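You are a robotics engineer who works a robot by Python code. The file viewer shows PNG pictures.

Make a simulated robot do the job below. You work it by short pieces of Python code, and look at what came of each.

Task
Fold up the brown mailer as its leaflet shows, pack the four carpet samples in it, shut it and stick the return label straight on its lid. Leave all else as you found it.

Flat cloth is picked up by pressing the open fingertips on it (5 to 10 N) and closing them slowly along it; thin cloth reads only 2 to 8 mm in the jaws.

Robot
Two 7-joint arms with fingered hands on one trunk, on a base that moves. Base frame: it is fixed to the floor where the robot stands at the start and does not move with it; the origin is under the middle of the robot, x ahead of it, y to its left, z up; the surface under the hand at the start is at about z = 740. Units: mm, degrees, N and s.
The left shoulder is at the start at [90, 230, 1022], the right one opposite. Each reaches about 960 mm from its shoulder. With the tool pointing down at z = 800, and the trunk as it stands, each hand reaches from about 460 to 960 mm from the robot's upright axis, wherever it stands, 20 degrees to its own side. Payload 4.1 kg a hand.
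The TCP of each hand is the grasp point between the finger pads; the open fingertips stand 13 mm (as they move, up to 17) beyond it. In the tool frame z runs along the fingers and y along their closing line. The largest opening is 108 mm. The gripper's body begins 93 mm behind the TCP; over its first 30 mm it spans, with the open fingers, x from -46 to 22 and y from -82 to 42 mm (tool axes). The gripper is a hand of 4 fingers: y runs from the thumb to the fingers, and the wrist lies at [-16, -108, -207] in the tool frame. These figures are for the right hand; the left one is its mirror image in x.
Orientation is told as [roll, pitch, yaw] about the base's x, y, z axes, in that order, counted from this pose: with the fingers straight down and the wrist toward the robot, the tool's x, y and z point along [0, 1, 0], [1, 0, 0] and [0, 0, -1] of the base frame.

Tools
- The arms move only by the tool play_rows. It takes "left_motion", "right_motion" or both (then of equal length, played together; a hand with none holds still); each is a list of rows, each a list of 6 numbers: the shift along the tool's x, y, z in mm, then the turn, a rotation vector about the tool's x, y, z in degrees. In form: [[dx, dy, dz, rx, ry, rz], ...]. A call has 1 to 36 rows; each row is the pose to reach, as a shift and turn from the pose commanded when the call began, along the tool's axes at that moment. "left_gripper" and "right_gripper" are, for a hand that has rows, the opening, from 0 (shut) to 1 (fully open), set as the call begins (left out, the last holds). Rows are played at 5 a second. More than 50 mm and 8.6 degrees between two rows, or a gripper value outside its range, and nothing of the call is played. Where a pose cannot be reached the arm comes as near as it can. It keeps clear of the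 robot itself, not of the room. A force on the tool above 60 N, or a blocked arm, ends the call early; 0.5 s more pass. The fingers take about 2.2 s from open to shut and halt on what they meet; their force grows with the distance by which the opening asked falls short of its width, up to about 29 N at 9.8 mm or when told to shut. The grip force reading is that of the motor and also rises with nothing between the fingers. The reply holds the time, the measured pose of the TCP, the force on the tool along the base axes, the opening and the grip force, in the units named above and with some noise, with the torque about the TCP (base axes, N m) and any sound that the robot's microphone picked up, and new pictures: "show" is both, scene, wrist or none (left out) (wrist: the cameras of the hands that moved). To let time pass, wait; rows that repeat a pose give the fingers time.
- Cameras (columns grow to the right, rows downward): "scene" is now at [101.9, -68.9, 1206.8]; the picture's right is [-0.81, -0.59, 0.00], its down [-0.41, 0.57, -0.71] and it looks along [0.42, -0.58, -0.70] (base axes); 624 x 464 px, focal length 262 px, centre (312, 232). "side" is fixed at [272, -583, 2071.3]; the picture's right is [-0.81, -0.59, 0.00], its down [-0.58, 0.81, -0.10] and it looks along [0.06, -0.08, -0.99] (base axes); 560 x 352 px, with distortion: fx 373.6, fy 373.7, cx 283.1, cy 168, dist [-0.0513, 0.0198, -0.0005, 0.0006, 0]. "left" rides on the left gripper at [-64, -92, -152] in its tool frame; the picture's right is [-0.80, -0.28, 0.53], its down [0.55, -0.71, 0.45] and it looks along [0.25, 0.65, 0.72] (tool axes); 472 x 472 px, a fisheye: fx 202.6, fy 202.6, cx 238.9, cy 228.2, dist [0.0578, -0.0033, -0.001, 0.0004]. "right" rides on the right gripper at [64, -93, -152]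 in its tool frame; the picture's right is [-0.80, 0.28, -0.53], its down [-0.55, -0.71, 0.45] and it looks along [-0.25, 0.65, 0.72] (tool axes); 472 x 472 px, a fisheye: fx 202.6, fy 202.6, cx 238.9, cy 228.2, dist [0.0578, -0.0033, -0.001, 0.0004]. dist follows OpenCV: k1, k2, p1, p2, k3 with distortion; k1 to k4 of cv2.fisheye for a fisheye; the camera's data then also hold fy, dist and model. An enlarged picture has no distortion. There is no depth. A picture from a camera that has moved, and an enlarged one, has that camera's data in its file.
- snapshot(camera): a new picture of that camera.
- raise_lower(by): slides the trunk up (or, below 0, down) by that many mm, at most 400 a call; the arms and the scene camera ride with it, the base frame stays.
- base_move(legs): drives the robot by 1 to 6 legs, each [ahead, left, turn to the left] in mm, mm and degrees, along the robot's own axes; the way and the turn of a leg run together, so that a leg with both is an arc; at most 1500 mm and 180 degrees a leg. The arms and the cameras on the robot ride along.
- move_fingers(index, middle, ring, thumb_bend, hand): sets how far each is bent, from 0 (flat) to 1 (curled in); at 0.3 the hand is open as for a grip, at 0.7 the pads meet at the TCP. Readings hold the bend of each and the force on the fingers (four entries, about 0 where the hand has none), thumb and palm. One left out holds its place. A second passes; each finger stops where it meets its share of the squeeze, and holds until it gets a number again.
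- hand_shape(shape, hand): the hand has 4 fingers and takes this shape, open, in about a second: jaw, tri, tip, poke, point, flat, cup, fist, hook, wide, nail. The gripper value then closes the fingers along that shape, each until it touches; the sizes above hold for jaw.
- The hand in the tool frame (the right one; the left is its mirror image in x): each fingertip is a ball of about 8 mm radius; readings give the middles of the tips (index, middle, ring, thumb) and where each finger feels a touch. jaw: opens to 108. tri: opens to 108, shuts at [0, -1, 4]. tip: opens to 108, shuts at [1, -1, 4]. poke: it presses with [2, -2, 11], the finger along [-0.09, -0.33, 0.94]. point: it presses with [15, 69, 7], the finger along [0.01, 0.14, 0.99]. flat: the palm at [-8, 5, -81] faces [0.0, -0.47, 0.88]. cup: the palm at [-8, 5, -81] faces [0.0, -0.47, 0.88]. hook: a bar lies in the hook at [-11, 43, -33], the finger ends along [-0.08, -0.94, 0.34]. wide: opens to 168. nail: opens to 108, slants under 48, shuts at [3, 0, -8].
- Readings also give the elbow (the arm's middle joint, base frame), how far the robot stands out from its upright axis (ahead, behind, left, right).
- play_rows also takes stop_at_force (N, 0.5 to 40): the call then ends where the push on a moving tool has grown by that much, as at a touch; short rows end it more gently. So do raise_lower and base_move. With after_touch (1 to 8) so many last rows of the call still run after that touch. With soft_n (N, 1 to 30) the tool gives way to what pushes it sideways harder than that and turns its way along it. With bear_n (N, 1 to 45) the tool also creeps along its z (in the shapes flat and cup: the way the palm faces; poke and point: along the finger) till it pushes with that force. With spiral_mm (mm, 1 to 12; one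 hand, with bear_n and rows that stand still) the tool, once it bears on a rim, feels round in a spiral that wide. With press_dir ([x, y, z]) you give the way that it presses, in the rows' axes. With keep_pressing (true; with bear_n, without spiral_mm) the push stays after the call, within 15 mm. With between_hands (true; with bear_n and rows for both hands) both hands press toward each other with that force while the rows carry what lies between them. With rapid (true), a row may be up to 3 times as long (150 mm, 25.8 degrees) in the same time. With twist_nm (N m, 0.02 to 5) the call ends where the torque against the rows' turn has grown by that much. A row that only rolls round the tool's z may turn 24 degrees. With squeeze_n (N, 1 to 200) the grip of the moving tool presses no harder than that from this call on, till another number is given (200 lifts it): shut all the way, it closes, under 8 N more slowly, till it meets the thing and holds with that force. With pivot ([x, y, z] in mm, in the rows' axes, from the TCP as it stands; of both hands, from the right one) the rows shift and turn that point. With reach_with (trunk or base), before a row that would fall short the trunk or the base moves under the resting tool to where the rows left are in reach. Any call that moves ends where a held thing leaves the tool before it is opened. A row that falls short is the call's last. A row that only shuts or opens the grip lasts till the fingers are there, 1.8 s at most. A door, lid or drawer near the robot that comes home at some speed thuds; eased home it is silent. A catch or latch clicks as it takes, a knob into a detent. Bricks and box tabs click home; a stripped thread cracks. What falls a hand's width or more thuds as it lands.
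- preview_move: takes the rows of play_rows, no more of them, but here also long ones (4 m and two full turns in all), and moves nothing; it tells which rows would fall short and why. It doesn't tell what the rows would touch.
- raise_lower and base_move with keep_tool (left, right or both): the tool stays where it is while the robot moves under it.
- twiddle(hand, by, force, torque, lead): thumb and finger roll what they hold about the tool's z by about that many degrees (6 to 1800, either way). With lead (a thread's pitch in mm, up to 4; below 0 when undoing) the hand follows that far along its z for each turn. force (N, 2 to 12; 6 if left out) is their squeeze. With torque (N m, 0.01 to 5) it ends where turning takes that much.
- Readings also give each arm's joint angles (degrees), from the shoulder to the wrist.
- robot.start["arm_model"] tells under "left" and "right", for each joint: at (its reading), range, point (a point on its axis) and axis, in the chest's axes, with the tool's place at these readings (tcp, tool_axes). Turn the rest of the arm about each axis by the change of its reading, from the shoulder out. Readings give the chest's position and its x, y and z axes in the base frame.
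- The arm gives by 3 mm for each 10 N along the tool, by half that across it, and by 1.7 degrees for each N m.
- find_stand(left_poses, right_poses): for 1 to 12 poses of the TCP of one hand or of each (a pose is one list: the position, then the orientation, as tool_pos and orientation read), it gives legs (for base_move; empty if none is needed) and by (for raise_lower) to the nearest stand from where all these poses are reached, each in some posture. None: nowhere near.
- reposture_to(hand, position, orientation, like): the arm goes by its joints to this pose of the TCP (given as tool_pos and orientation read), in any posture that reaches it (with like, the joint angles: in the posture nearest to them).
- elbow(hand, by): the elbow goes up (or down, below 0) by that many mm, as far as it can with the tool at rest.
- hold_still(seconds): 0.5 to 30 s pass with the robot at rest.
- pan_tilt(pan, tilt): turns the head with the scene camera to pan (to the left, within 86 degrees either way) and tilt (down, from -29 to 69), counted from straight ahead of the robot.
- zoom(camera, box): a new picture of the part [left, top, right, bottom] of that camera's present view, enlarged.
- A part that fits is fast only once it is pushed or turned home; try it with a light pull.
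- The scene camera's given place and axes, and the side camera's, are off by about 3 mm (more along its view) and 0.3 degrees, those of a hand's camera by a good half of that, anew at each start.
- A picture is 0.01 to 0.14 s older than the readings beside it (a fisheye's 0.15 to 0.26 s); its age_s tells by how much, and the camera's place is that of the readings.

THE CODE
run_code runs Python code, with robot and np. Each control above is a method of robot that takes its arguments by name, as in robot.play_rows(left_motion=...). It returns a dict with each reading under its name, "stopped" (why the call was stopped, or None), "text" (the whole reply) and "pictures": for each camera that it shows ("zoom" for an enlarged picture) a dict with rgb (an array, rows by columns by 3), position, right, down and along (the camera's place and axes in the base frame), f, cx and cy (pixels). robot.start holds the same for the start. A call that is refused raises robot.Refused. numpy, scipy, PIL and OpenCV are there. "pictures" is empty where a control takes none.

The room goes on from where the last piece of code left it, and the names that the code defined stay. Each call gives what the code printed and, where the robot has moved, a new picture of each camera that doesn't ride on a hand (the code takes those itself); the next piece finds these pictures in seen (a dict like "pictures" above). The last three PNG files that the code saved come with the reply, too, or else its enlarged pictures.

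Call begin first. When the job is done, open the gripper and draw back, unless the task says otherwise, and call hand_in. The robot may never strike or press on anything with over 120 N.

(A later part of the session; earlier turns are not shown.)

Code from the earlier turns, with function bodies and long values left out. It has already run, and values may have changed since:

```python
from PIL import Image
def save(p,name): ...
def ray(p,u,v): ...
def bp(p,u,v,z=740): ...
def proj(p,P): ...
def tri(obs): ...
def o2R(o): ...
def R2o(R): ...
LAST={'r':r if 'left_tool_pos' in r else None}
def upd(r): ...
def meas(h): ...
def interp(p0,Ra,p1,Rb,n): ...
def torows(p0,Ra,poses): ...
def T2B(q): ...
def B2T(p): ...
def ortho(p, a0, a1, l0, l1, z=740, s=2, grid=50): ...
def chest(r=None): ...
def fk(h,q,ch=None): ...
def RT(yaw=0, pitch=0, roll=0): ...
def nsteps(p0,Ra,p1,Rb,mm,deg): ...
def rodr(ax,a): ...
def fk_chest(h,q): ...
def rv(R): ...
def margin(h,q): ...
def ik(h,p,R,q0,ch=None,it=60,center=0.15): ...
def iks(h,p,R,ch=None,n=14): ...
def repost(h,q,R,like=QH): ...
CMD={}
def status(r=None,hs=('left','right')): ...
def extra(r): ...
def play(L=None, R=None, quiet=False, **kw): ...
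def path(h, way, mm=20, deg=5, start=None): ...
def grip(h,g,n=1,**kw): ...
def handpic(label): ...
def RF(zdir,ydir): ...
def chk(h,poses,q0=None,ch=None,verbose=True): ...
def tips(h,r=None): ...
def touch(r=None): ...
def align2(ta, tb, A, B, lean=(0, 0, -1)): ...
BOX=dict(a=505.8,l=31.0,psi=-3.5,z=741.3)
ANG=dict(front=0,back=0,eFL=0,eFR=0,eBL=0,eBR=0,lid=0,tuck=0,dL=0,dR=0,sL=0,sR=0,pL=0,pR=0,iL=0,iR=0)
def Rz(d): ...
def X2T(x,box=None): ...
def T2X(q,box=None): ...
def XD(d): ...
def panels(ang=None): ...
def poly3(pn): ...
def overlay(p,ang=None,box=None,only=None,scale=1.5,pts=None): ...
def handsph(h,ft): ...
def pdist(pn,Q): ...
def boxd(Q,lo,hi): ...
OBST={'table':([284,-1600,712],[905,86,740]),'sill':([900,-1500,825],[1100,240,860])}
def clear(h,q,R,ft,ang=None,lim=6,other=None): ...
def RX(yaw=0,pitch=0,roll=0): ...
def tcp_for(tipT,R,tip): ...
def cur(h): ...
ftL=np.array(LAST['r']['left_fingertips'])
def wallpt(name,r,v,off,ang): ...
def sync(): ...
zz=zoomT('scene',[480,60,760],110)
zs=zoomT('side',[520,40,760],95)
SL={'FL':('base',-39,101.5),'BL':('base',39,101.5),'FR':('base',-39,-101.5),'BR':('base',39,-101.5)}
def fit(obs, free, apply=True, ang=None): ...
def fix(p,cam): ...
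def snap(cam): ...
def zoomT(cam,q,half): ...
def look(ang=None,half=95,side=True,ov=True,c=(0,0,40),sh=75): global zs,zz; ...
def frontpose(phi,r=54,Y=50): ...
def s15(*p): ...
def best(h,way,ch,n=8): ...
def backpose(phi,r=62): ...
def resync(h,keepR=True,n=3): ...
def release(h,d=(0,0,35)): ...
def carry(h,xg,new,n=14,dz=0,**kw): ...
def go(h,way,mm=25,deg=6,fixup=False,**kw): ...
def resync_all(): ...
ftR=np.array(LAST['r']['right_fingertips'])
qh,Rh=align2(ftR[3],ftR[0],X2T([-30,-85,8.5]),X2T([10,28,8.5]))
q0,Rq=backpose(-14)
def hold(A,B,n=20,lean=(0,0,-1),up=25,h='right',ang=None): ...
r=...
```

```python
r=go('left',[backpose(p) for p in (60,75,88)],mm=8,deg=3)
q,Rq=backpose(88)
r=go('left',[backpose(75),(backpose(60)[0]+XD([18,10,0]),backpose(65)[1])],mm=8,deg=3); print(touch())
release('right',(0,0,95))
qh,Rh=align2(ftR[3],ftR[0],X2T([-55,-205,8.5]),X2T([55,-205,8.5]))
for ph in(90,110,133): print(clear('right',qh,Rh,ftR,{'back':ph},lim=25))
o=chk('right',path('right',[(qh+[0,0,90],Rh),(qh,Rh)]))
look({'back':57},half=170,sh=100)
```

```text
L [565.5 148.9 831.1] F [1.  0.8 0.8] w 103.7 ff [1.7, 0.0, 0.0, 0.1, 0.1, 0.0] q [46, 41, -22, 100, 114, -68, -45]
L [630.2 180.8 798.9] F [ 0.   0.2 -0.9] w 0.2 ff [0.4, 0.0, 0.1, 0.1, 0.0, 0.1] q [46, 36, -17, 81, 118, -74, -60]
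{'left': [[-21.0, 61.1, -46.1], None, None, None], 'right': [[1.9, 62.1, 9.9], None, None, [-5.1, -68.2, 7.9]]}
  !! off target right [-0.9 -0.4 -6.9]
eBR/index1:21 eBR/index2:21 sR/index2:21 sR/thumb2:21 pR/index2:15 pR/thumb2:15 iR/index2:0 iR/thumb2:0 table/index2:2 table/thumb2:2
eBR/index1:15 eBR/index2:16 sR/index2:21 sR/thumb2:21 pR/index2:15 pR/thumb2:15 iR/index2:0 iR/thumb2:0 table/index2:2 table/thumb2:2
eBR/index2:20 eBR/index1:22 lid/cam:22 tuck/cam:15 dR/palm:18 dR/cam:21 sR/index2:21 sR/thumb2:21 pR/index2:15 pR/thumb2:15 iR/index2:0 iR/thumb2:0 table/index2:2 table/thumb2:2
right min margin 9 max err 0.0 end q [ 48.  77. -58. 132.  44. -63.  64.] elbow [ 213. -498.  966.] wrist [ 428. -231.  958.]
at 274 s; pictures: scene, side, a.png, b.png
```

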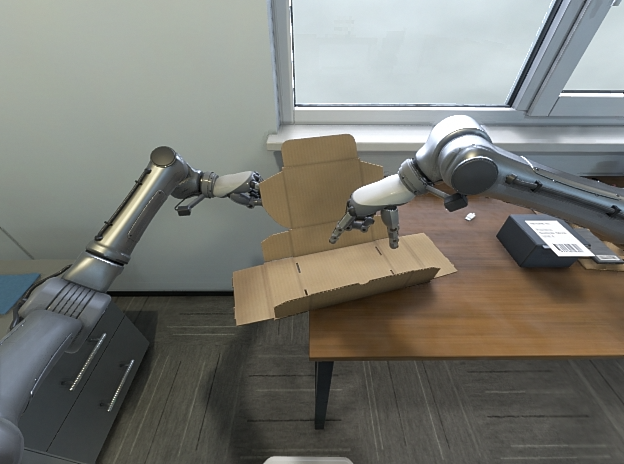

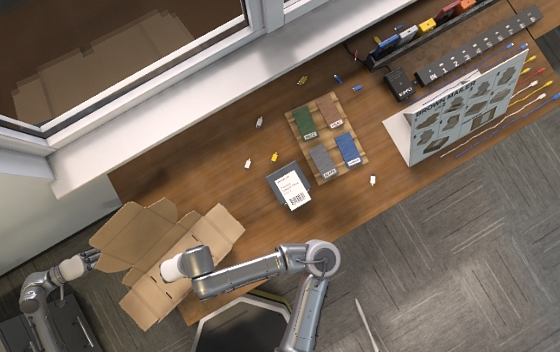

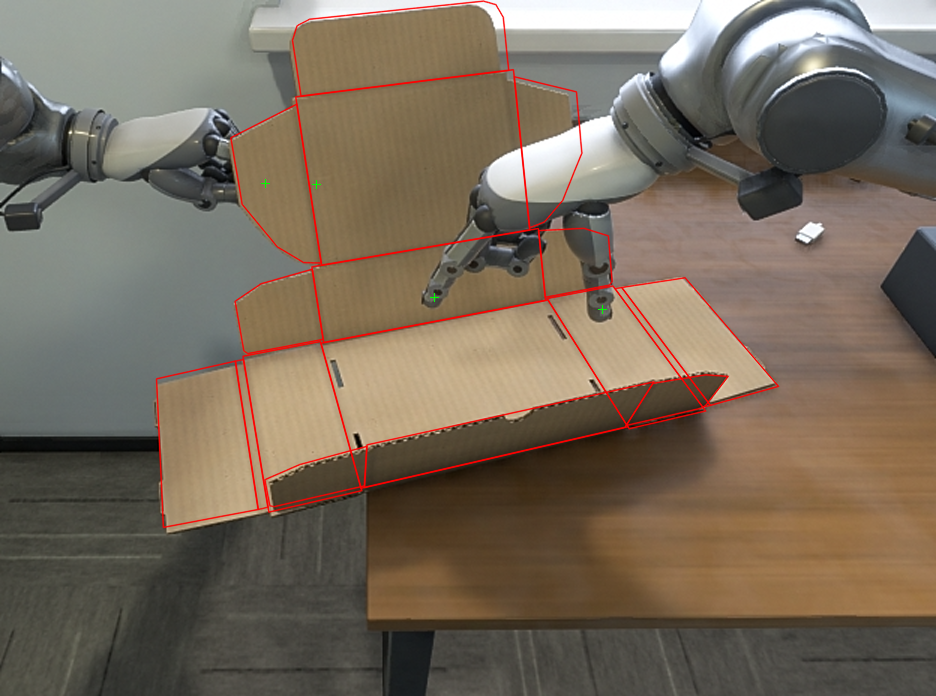

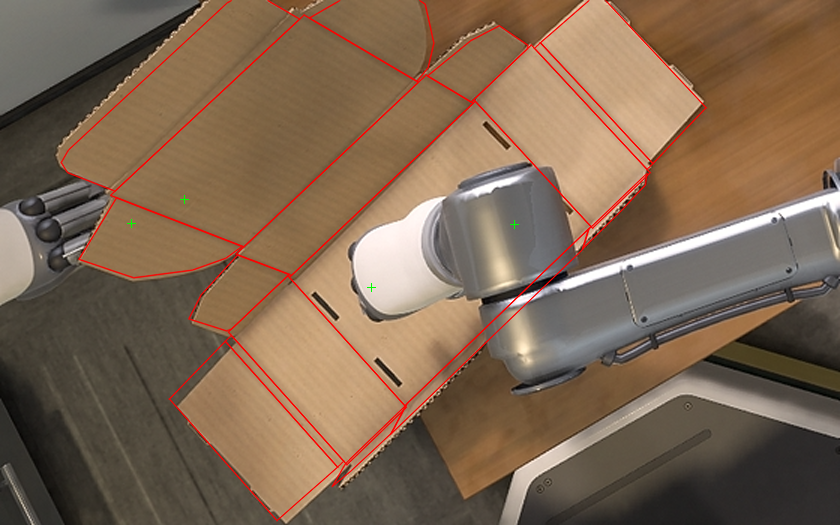

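```python
BOX['psi']+=0.6; BOX['a']-=1
hold((-55,-205),(55,-205),up=95,n=20)
r=go('left',[backpose(p) for p in (65,75,90,100,110)],mm=8,deg=3); print(touch())
look({'back':110},half=170,sh=100)
```

```text
hold [ 533.8 -192.9  752.5] iR/index2:0 iR/thumb2:0 table/index2:2 table/thumb2:2
  !! off target right [ 3.6 -0.5 -3.9]
R [ 532.5 -193.9  750.7] F [ 0.8  0.8 20.2] w 107.7 ff [5.6, 0.0, 0.1, 0.0, 14.3, 0.0] q [43, 74, -51, 132, 45, -67, 61]
L [511.5 142.3 838.5] F [ 0.4 -0.3  0.4] w 103.7 ff [1.2, 0.0, 0.0, 0.0, 0.0, 0.0] q [47, 48, -28, 117, 102, -64, -26]
{'left': [[-20.3, 73.5, 5.0], None, None, None], 'right': [[0.8, 61.3, 9.1], None, None, [-8.4, -61.6, 7.3]]}
at 291 s; pictures: scene, side, a.png, b.png
```

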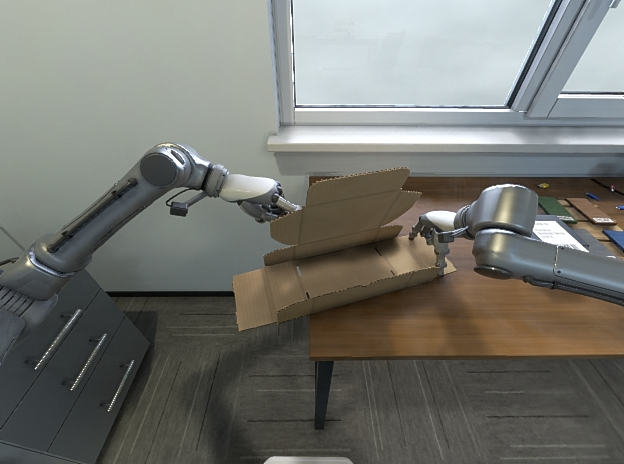

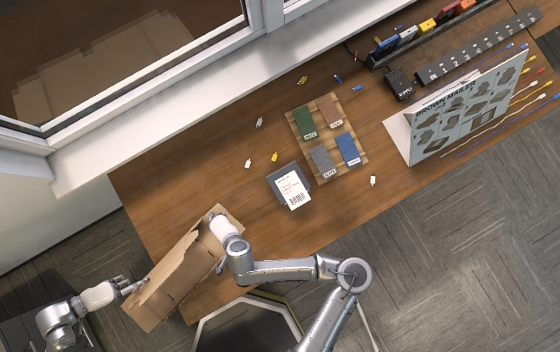

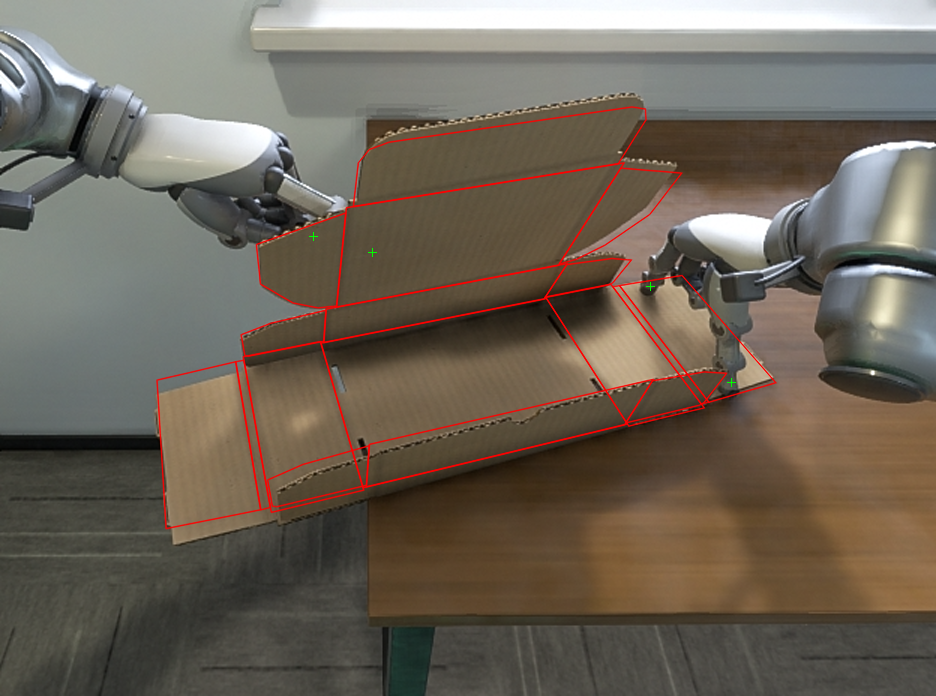

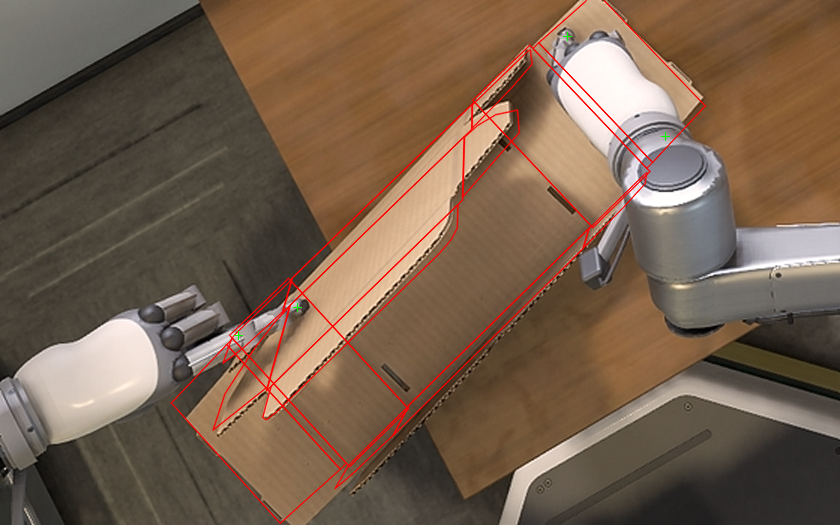

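```python
BOX['psi']+=1.3; BOX['a']-=4; BOX['l']-=1
r=go('left',[backpose(p) for p in (115,125,134)],mm=6,deg=3); print(touch())
za=zoomT('side',X2T([0,0,40]),100); Image.fromarray(overlay(za,{'back':134})).save('c.png')
r=go('left',[backpose(p) for p in (120,105,90,80)],mm=10,deg=3); print(touch())
look({'back':90},half=170,sh=100)
```

```text
L [454.4 135.1 829. ] F [1.6 0.9 1.1] w 0.2 ff [1.7, 0.1, 0.0, 0.1, 0.0, 0.0] q [50, 51, -36, 132, 87, -68, -3]
{'left': [[-20.0, 74.2, 6.2], None, None, None], 'right': [[2.1, 64.1, 8.6], None, None, [-7.7, -62.1, 6.3]]}
L [568.6 156.4 824.1] F [-0.4  0.1  1.2] w 0.2 ff [0.0, 0.0, 0.0, 0.0, 0.0, 0.0] q [43, 41, -20, 101, 114, -65, -47]
{'right': [[2.7, 63.8, 9.4], None, None, [-7.7, -62.4, 7.2]]}
at 300 s; pictures: scene, side, c.png, a.png, b.png
```

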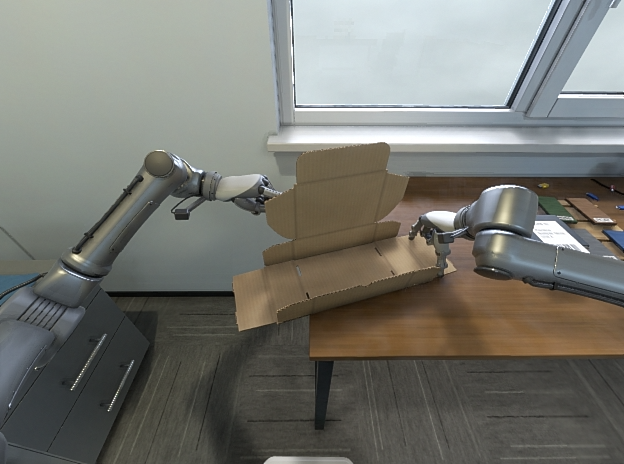

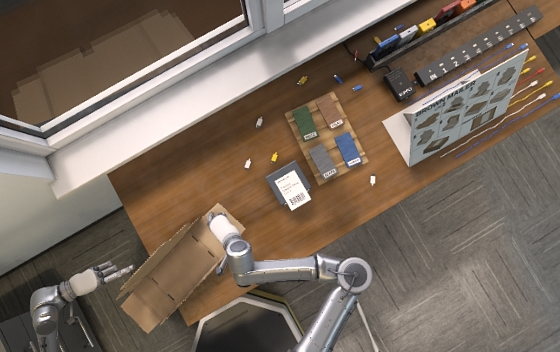

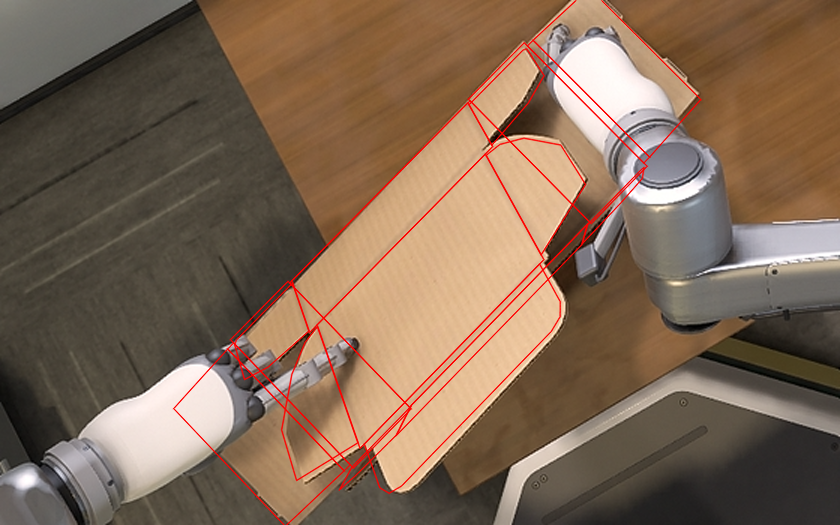

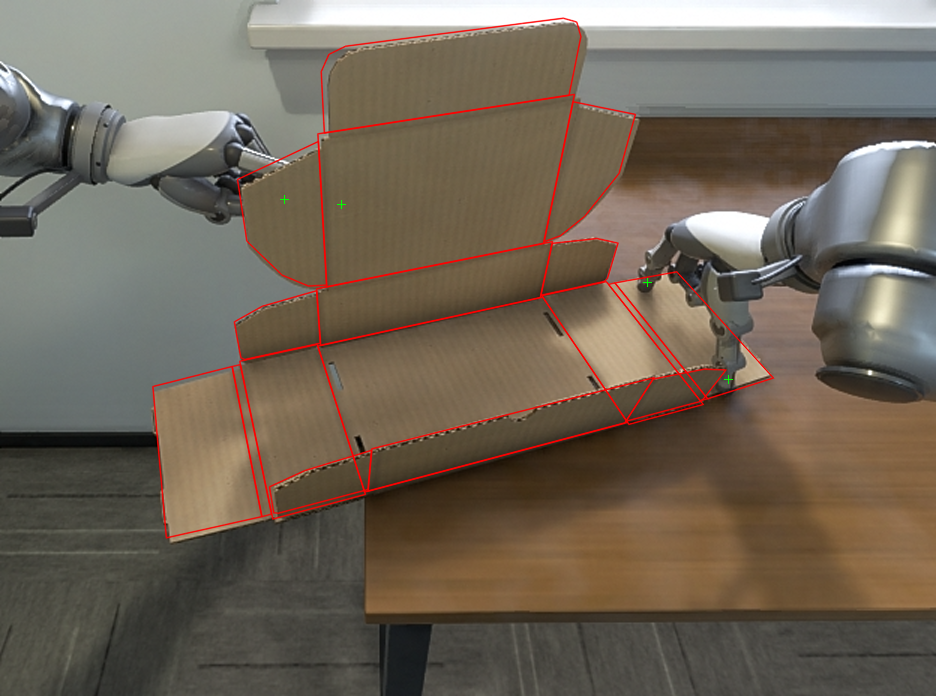

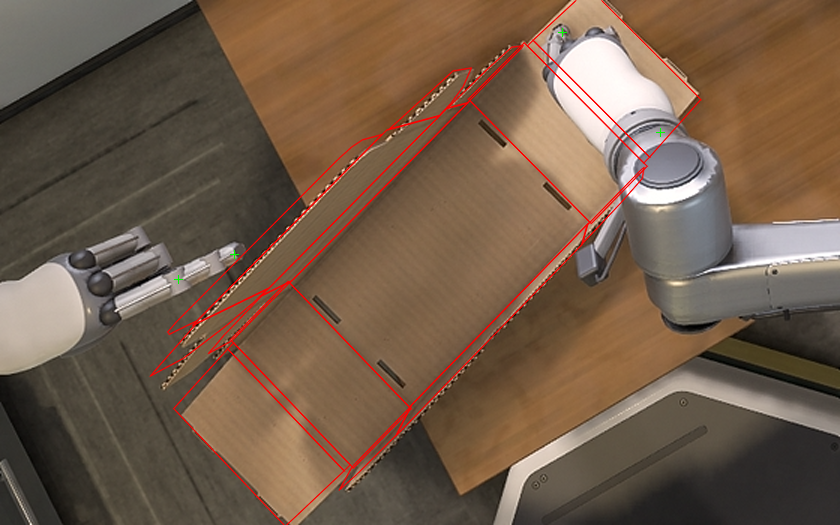

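```python
ANG['back']=90
fit([(zs,SL['FL'],s15(391,374)),(zs,SL['BL'],s15(327,309)),(zs,SL['BR'],s15(492,134)),(zs,SL['FR'],s15(557,196)),(zz,SL['BL'],s15(337,376)),(zz,SL['BR'],s15(554,324)),(zs,('eFL',69,50),s15(346,490)),(zz,('eFL',69,50),s15(275,488)),(zs,('eBL',69,50),s15(213,358)),(zz,('eBR',69,50),s15(618,243)),(zz,('dR',58,117),s15(638,117)),(zs,('dL',58,117),s15(162,388))],['a','l','psi','front','back','lid'])
q=B2T(CMD['left'][0]); go('left',[(q+XD([0,110,30]),None),([520,380,1020],RT(-60,-25))],quiet=True)
release('right',(0,0,60)); go('right',([480,-260,1000],RT(50)),quiet=True)
r=upd(robot.base_move(legs=[[-140,-40,0]])); print(r['stopped'],B2T([*r['robot x, y, heading'][:2],0]))
r=upd(robot.raise_lower(by=90)); resync_all(); status(); print(r['chest position'])
def earpose(nm,e,ft,r=52,Z=36):
    s=1 if nm[2]=='L' else -1; f=1 if nm[1]=='F' else -1
    yaw=-s*(np.interp(e,[0,90,130],[75,80,85]) if f==1 else np.interp(e,[0,40,90,130],[97,90,75,72]))
    R=RX(yaw,np.interp(e,[0,90,130],[-25,-20,-15]))
    return tcp_for(wallpt(nm,r,Z,-9.3,{nm:e}),R,ft[0]),R
for nm,pre in(('eFL',{}),('eBL',{'eFL':88})):
  for e in(-12,0,30,60,90,110,130):
    q,R=earpose(nm,e,ftL); print(nm,e,q,clear('left',q,R,ftL,{nm:max(e,0),**pre}))
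  chk('left',path('left',[earpose(nm,e,ftL) for e in(-12,45,90,130)]))
```

```text
{'a': 474.4, 'l': -1.6, 'psi': 18.1, 'front': 84.3, 'back': 91.1, 'lid': 1.7} res [0, -1, 0, 0, 0, 0, 0, 0, 0, 1, 0, 0, -1, 0, 0, 1, 1, 0, -1, -1, 1, 0, 0, 0]
  !! off target right [ -0.9  -0.5 -11. ]
None [-191.2   36.4    0. ]
L [ 376.6  338.1 1110.8] F [ 0.2  0.2 -0.4] w 0.2 ff [0.0, 0.0, 0.1, 0.0, 0.0, 0.0] q [40, 80, -2, 114, 118, -64, -15]
R [ 338.  -300.8 1092.5] F [-0.3  1.2  0.1] w 105.6 ff [0.1, 0.0, 0.0, 0.0, 0.0, 0.0] q [62, 95, -31, 119, 117, -71, -2]
[-155.3, 112.4, 1082.3]
eFL -12 [312.  175.1 744.6] 
eFL 0 [321.1 181.3 745.7] eFL/index2:0
eFL 30 [348.9 188.8 750.2] eFL/index2:0
eFL 60 [376.3 182.2 754.3] eFL/index2:0
eFL 90 [396.5 163.4 757.3] eFL/index2:0
eFL 110 [404.6 147.6 760.2] eFL/index2:1
eFL 130 [406.6 130.7 762.4] eFL/index2:1
left min margin 8 max err 0.0 end q [ 41.  50. -49. 115.  70. -45.  -7.] elbow [121. 529. 913.] wrist [360. 283. 934.]
eBL -12 [517.3 238.  747.2] 
eBL 0 [506.3 237.7 747. ] eBL/index2:0
eBL 30 [475.  227.8 748.3] eBL/index2:1
eBL 60 [449.5 205.6 749.7] eBL/index2:0
eBL 90 [435.8 176.3 751.3] eBL/index2:0
eBL 110 [439.2 159.  754.2] eBL/index2:0
eBL 130 [448.4 144.6 757.2] eBL/index2:0
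left min margin 30 max err 0.0 end q [ 33.  39. -36. 111.  55. -56.  -1.] elbow [105. 484. 846.] wrist [368. 282. 929.]
at 318 s; pictures: scene, side
```

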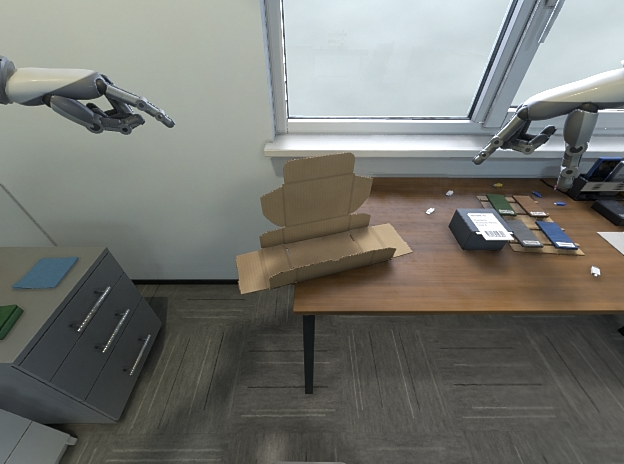

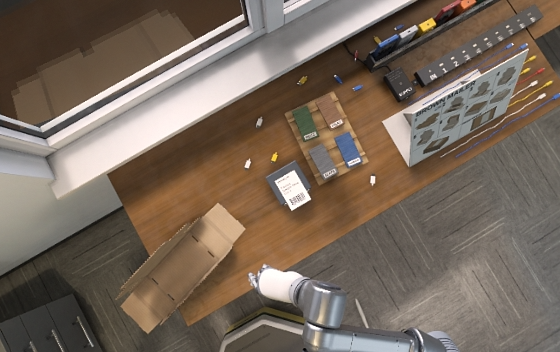

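```python
grip('right',1.0,2,quiet=True); ftR=np.array(LAST['r']['right_fingertips'])
hold((-2,-172),(8,-55),up=110,n=22,ang={'front':137})
def frontpose(phi,r=54,Y=25):
    pit=np.interp(phi,[0,40,90,137],[-48,-44,-32,-14]); R=RX(-50,pit)
    return tcp_for(wallpt('front',r,Y,-9.3,{'front':phi}),R,ftL[0]),R
for phi in(70,90,115,136):
    q,R=frontpose(phi); print(phi,q,clear('left',q,R,ftL,{'front':max(phi,84)},other=cur('right')))
q,Rq=frontpose(70)
way=[(q+XD([-30,60,100]),Rq),(q+XD([-15,10,0]),Rq)]
chk('left',path('left',way+[frontpose(p) for p in(90,136)]))
go('left',way,fixup=True)
r=go('left',[frontpose(p) for p in [75,90,100,113,125,136]],mm=5,deg=3)
za=zoomT('scene',X2T([0,0,40]),110); Image.fromarray(overlay(za,{'front':136})).save('c.png')
go('left',[frontpose(115),frontpose(95),frontpose(75),(q+XD([-20,60,20]),Rq)],mm=10)
look({'front':90},half=110); status()
```

```text
hold [ 509.  -109.3  752.5] base/index2:0 sR/thumb2:0 pR/thumb2:0 iR/thumb2:3 table/index2:2 table/thumb2:2
R [ 508.8 -109.5  750.4] F [-2.7 -1.7 22.9] w 105.1 ff [10.3, 0.1, 0.1, 0.0, 12.5, 0.0] q [61, 39, -50, 72, 101, -77, -63]
70 [331.6  31.9 746.2] 
90 [345.7  39.3 757.4] front/index2:1 front/ring1:6
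115 [363.6  49.5 766.5] front/index2:1
136 [377.9  56.8 767. ] front/index2:1
left min margin 0 max err 56.0 end q [ 37.  35. -58. 124.  13. -69.  50.] elbow [125. 450. 840.] wrist [254. 153. 941.]
L [314.5  36.5 748. ] F [ 0.1 -0.7 -0.9] w 0.2 ff [0.0, 0.0, 0.1, 0.0, 0.0, 0.0] q [51, 45, -99, 122, -38, -64, 105]
L [376.9  56.7 768. ] F [-5.2  0.2  1.8] w 103.8 ff [4.7, 0.0, 0.1, 0.0, 0.1, 0.0] q [72, 49, -101, 124, 5, -53, 95]
L [296.9  83.  766.4] F [-1.3 -1.   0.1] w 103.8 ff [0.0, 0.0, 0.1, 0.0, 0.0, 0.0] q [50, 54, -100, 129, -41, -62, 105]
L [296.9  83.  766.4] F [-1.3 -1.   0.1] w 103.8 ff [0.0, 0.0, 0.1, 0.0, 0.0, 0.0] q [50, 54, -100, 129, -41, -62, 105]
R [ 508.7 -110.3  750.3] F [-0.5 -2.3 21.8] w 103.2 ff [8.2, 0.0, 0.1, 0.0, 13.8, 0.0] q [61, 39, -50, 73, 100, -76, -63]
at 345 s; pictures: scene, side, c.png, a.png, b.png
```

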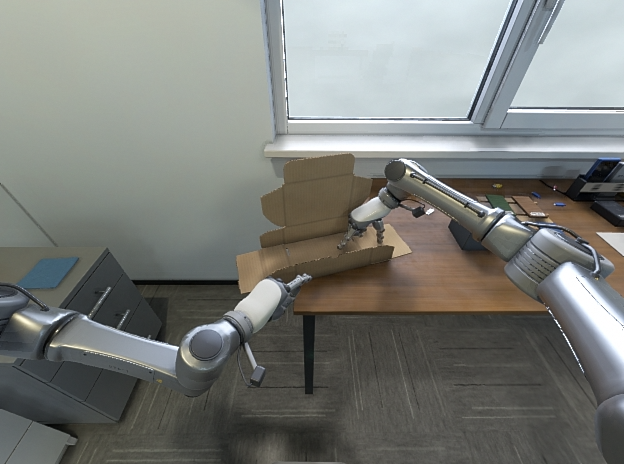

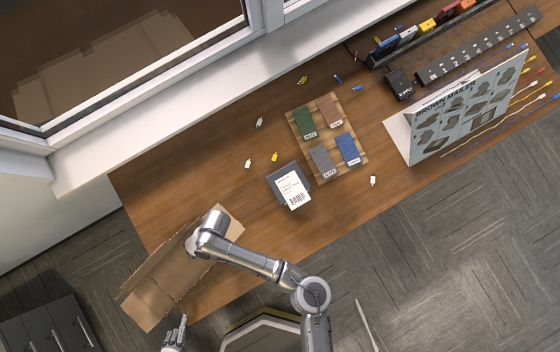

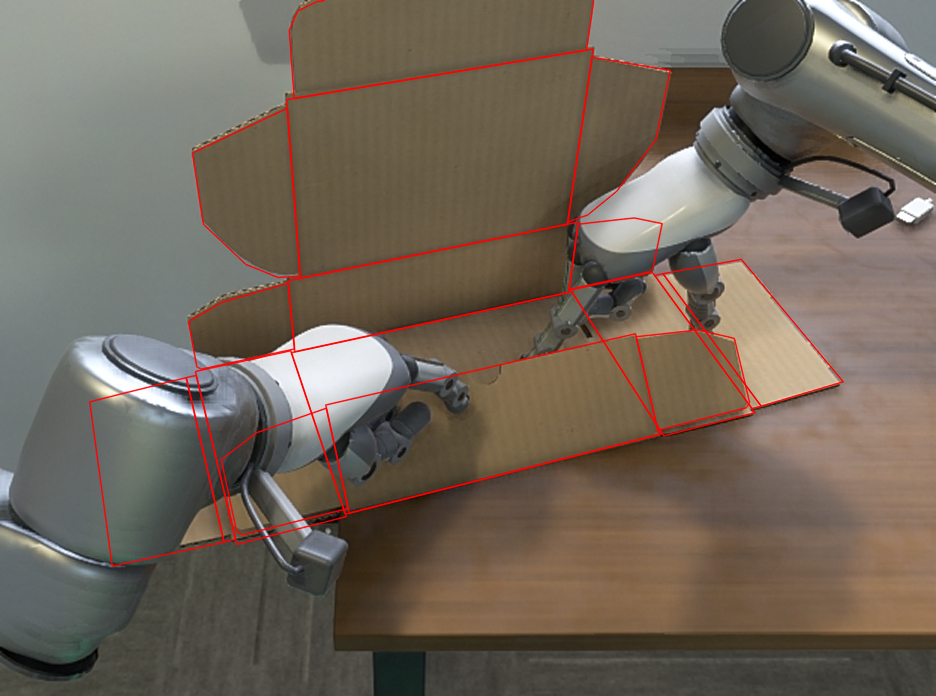

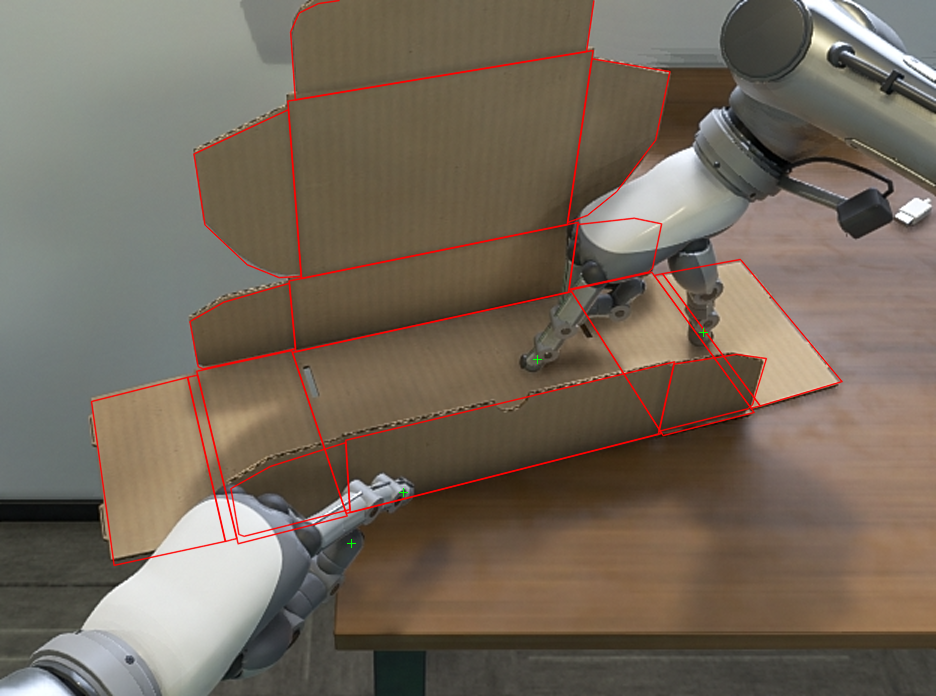

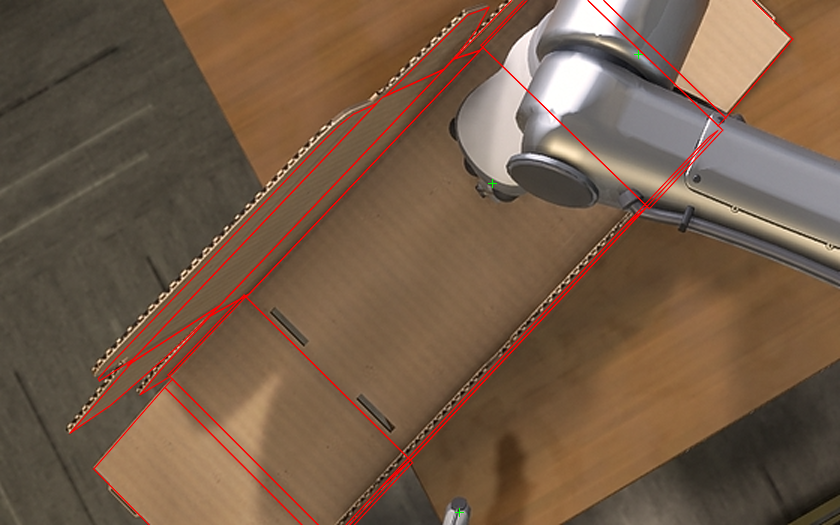

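```python
ANG.update(front=91,back=90.5,lid=1.5); BOX['psi']=17.8; BOX['a']+=0.7
def doear(h,nm,ft,emax,pre=None,e0=-14):
    q,Rq=earpose(nm,e0,ft); s=1 if nm[2]=='L' else -1
    go(h,(pre or [])+[(q+XD([0,s*40,25]),Rq)],fixup=True,quiet=True); go(h,(q,Rq),mm=12,quiet=True)
    es=[e for e in(0,15,30,45,60,75,90,105,118) if e0<e<emax]+[emax]
    r=go(h,[earpose(nm,e,ft) for e in es],mm=6,deg=3); print(touch())
    za=zoomT('side',X2T([0,0,40]),90); Image.fromarray(overlay(za,{nm:emax})).save('c.png')
    q,Rq=earpose(nm,90,ft)
    go(h,[earpose(nm,110,ft),(q,Rq),(q+XD([0,s*40,10]),Rq),(q+XD([0,s*100,50]),Rq)],mm=10)
doear('left','eFL',ftL,126)
ANG['eFL']=85; look(half=110,sh=90)
```

```text
L [412.2 134.6 757.6] F [-0.1  1.8 -0.7] w 103.8 ff [0.9, 0.1, 0.0, 0.1, 0.0, 0.0] q [56, 58, -73, 93, -67, 26, 134]
{'left': [[-19.0, 73.0, 5.8], None, None, None], 'right': [[-0.1, 64.0, 6.3], None, None, [-4.8, -67.3, 7.2]]}
L [371.4 259.4 802.3] F [-0.3  0.1 -0.5] w 103.8 ff [0.0, 0.0, 0.0, 0.0, 0.0, 0.0] q [39, 74, -57, 103, -53, 29, 118]
at 360 s; pictures: scene, side, c.png, a.png, b.png
```

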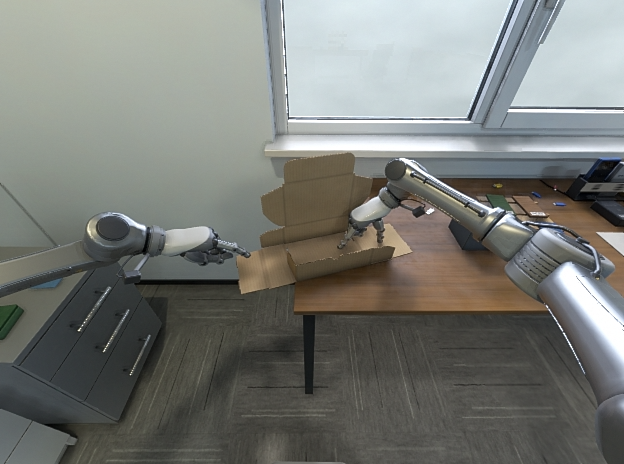

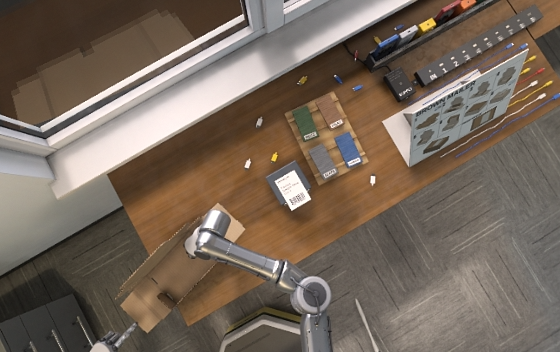

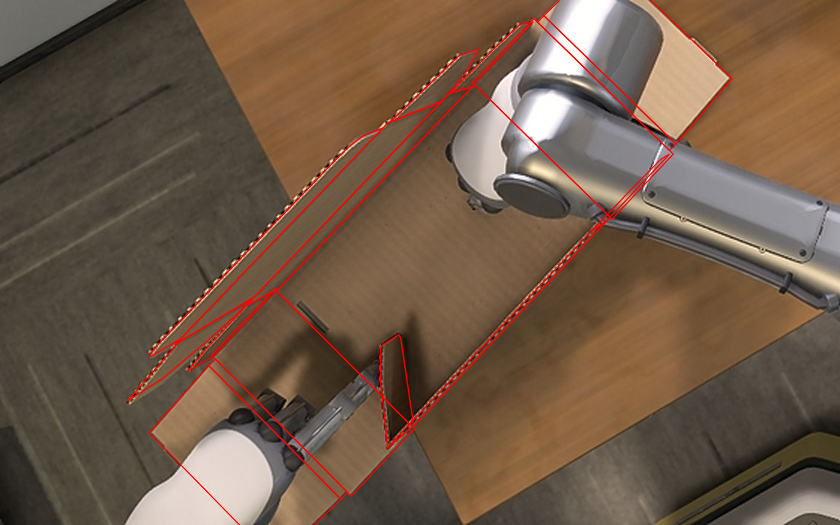

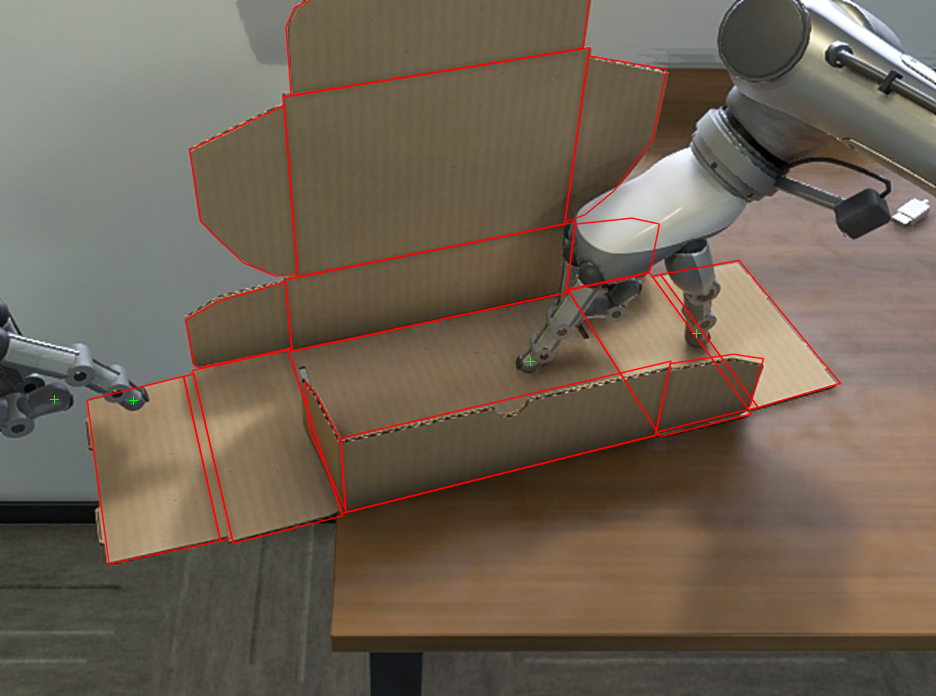

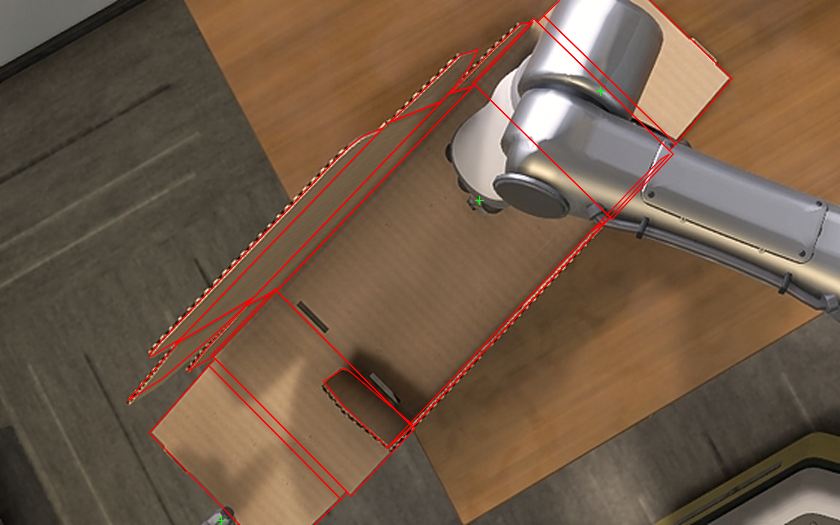

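```python
def prev(h,way):
    t=robot.preview_move(**{h+'_motion':torows(*CMD[h],[(T2B(q),R) for q,R in way])})['text'].split('\n')[0]; print(t); return t.startswith('every')
q,Rq=earpose('eBL',-14,ftL)
pre=[(q+XD([-20,80,50]),Rq)]
if prev('left',pre+[earpose('eBL',e,ftL) for e in(-14,30,60,90,126)]):
    doear('left','eBL',ftL,126,pre=pre)
    ANG['eBL']=85; look(half=110,sh=90)
```

```text
every row is in reach
L [448.8 146.6 756.4] F [-0.6  1.2  0.8] w 0.0 ff [1.0, 0.0, 0.1, 0.0, 0.0, 0.1] q [64, 59, -85, 91, -71, 15, 150]
{'left': [[-11.3, 75.1, 5.3], None, None, None], 'right': [[-0.1, 63.8, 6.7], None, None, [-5.2, -67.9, 8.2]]}
L [407.2 271.1 800. ] F [-0.2  0.6 -1. ] w 103.8 ff [0.0, 0.0, 0.1, 0.1, 0.1, 0.1] q [42, 73, -60, 98, -52, 26, 119]
at 376 s; pictures: scene, side, c.png, a.png, b.png
```

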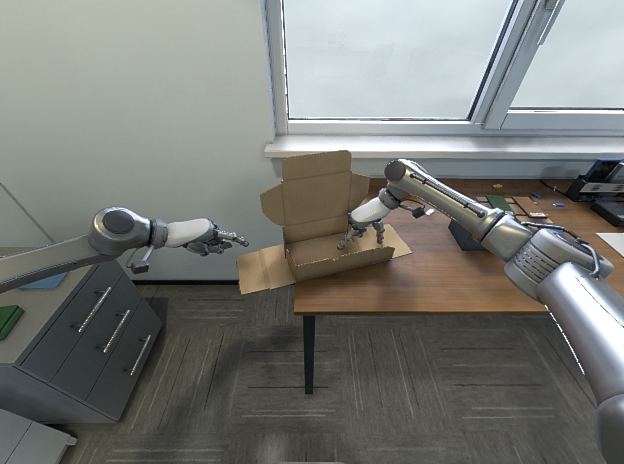

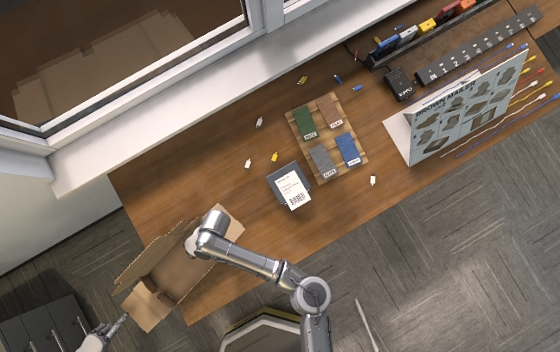

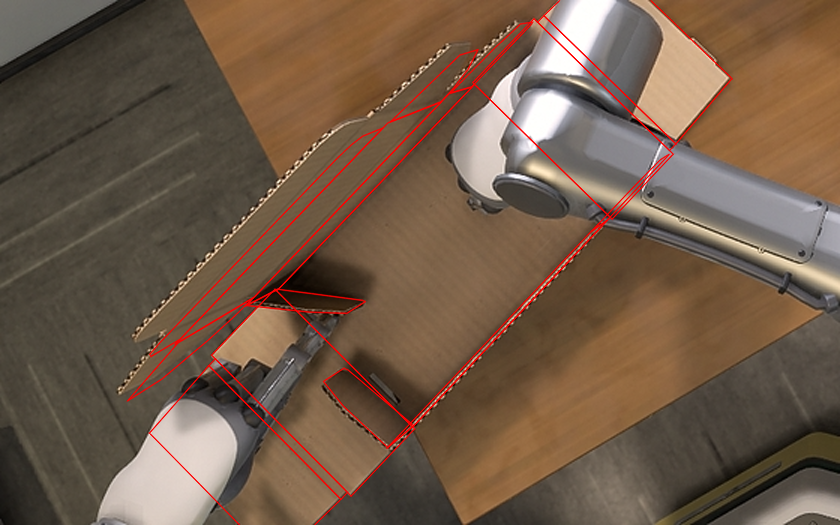

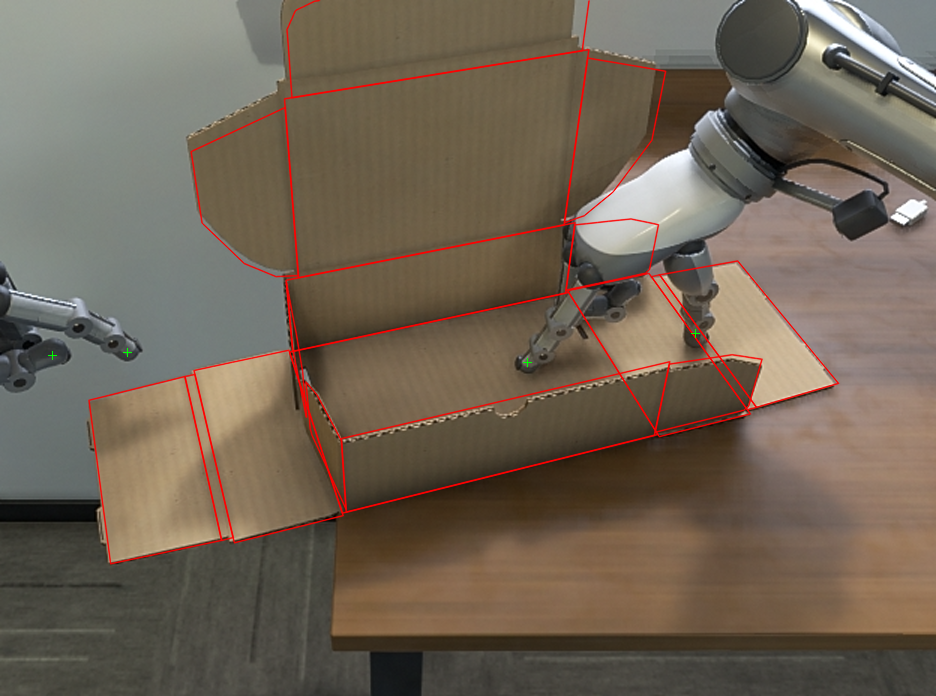

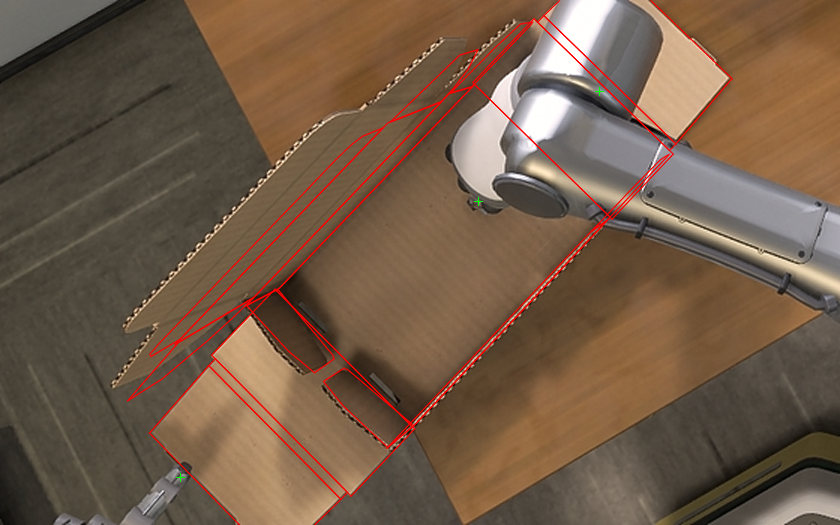

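```python
ANG.update(back=86.5,lid=0,eBL=83)
release('right',(0,-10,110)); 
q=B2T(CMD['right'][0]); go('right',([430,-280,900],RX(70,-10)),quiet=True)
upd(robot.hand_shape(shape='point',hand='right')); ftRp=np.array(LAST['r']['right_fingertips']); print(ftRp)
q=B2T(CMD['left'][0]); go('left',(q+[0,0,90],None),quiet=True)
upd(robot.hand_shape(shape='tip',hand='left')); grip('left',1.0,2,quiet=True); ftLt=np.array(LAST['r']['left_fingertips']); print(ftLt)
qh,Rh=align2(ftLt[3],ftLt[0],X2T([-30,78,8.5]),X2T([5,-35,8.5]))
print(clear('left',qh,Rh,ftLt,lim=12)); prev('left',[(qh+[0,0,110],Rh),(qh,Rh)])
for nm,pre in(('eFR',{}),('eBR',{'eFR':85})):
  for e in(-14,0,30,60,90,110,126):
    q,R=earpose(nm,e,ftRp); print(nm,e,q,clear('right',q,R,ftRp,{nm:max(e,0),**pre},other=('left',qh,Rh,ftLt)))
  prev('right',[earpose(nm,e,ftRp) for e in(-14,45,90,126)])
```

```text
!! off target right [  0.7  -2.6 -10.2]
[[ 15.3  70.9  -2.3]
 [-10.1  -8.8 -55.5]
 [-28.3 -11.2 -61.7]
 [ 11.3  36.3 -29.3]]
[[ -0.1  61.    2.3]
 [  9.7  -3.3 -50.8]
 [ 27.   -8.1 -60. ]
 [  7.3 -61.    1.2]]
base/index2:0 base/thumb2:0 table/index2:2 table/thumb2:2
every row is in reach
eFR -14 [ 450.1 -239.5  745.6] 
eFR 0 [ 462.9 -239.3  745.4] eFR/index2:1
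eFR 30 [ 490.  -229.1  746.8] eFR/index2:0
eFR 60 [ 508.5 -207.6  748.3] eFR/index2:0
eFR 90 [ 514.  -180.6  750. ] eFR/index2:0
eFR 110 [ 511.3 -163.1  752.9] eFR/index2:0
eFR 126 [ 505.1 -150.9  755.3] eFR/index2:0
every row is in reach
eBR -14 [ 655.6 -169.1  743.9] 
eBR 0 [ 645.1 -176.5  744.6] eBR/index2:1
eBR 30 [ 614.  -186.9  748.1] eBR/index2:0
eBR 60 [ 580.2 -184.1  751.4] eBR/index2:0
eBR 90 [ 551.9 -168.5  754. ] eBR/index2:0
eBR 110 [ 544.5 -152.6  756.9] eBR/index2:0
eBR 126 [ 543.1 -139.   759. ] eBR/index2:0
right hand would fall short: row 1, 2, 3 (row 1: the arm is stretched; short by 144.0 mm and 15.0 degrees; another posture of the arm reaches the last pose; with reach_with the robot looks for a place from which the rows are in reach)
at 387 s; pictures: scene, side
```

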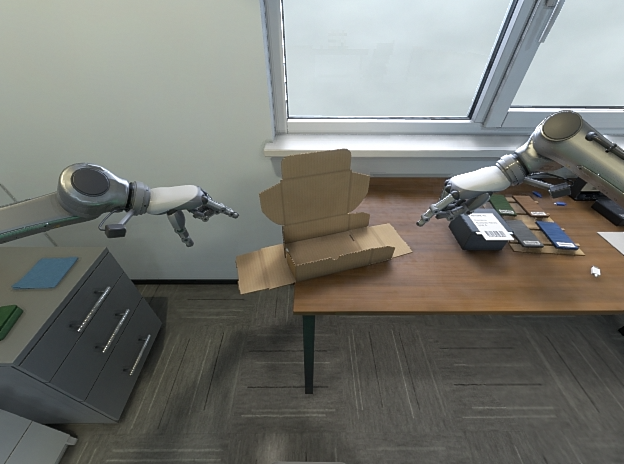

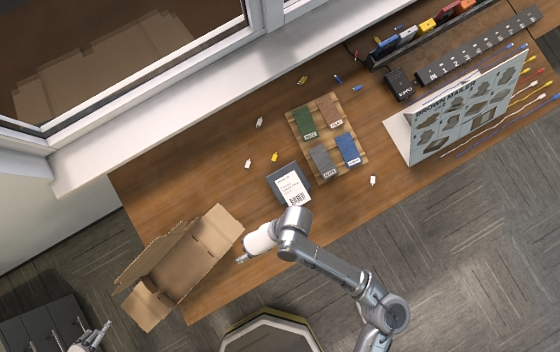

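```python
r=upd(robot.base_move(legs=[[90,-70,0]])) if False else None
go('right',([340,-260,960],RX(60,-10)),quiet=True); go('left',([330,330,930],None),quiet=True)
d1=zoomT('scene',[560,-560,770],75); save(d1,'a.png'); d2=zoomT('side',[600,-560,770],70); save(d2,'b.png')
```

```text
at 393 s; pictures: scene, side, a.png, b.png
```

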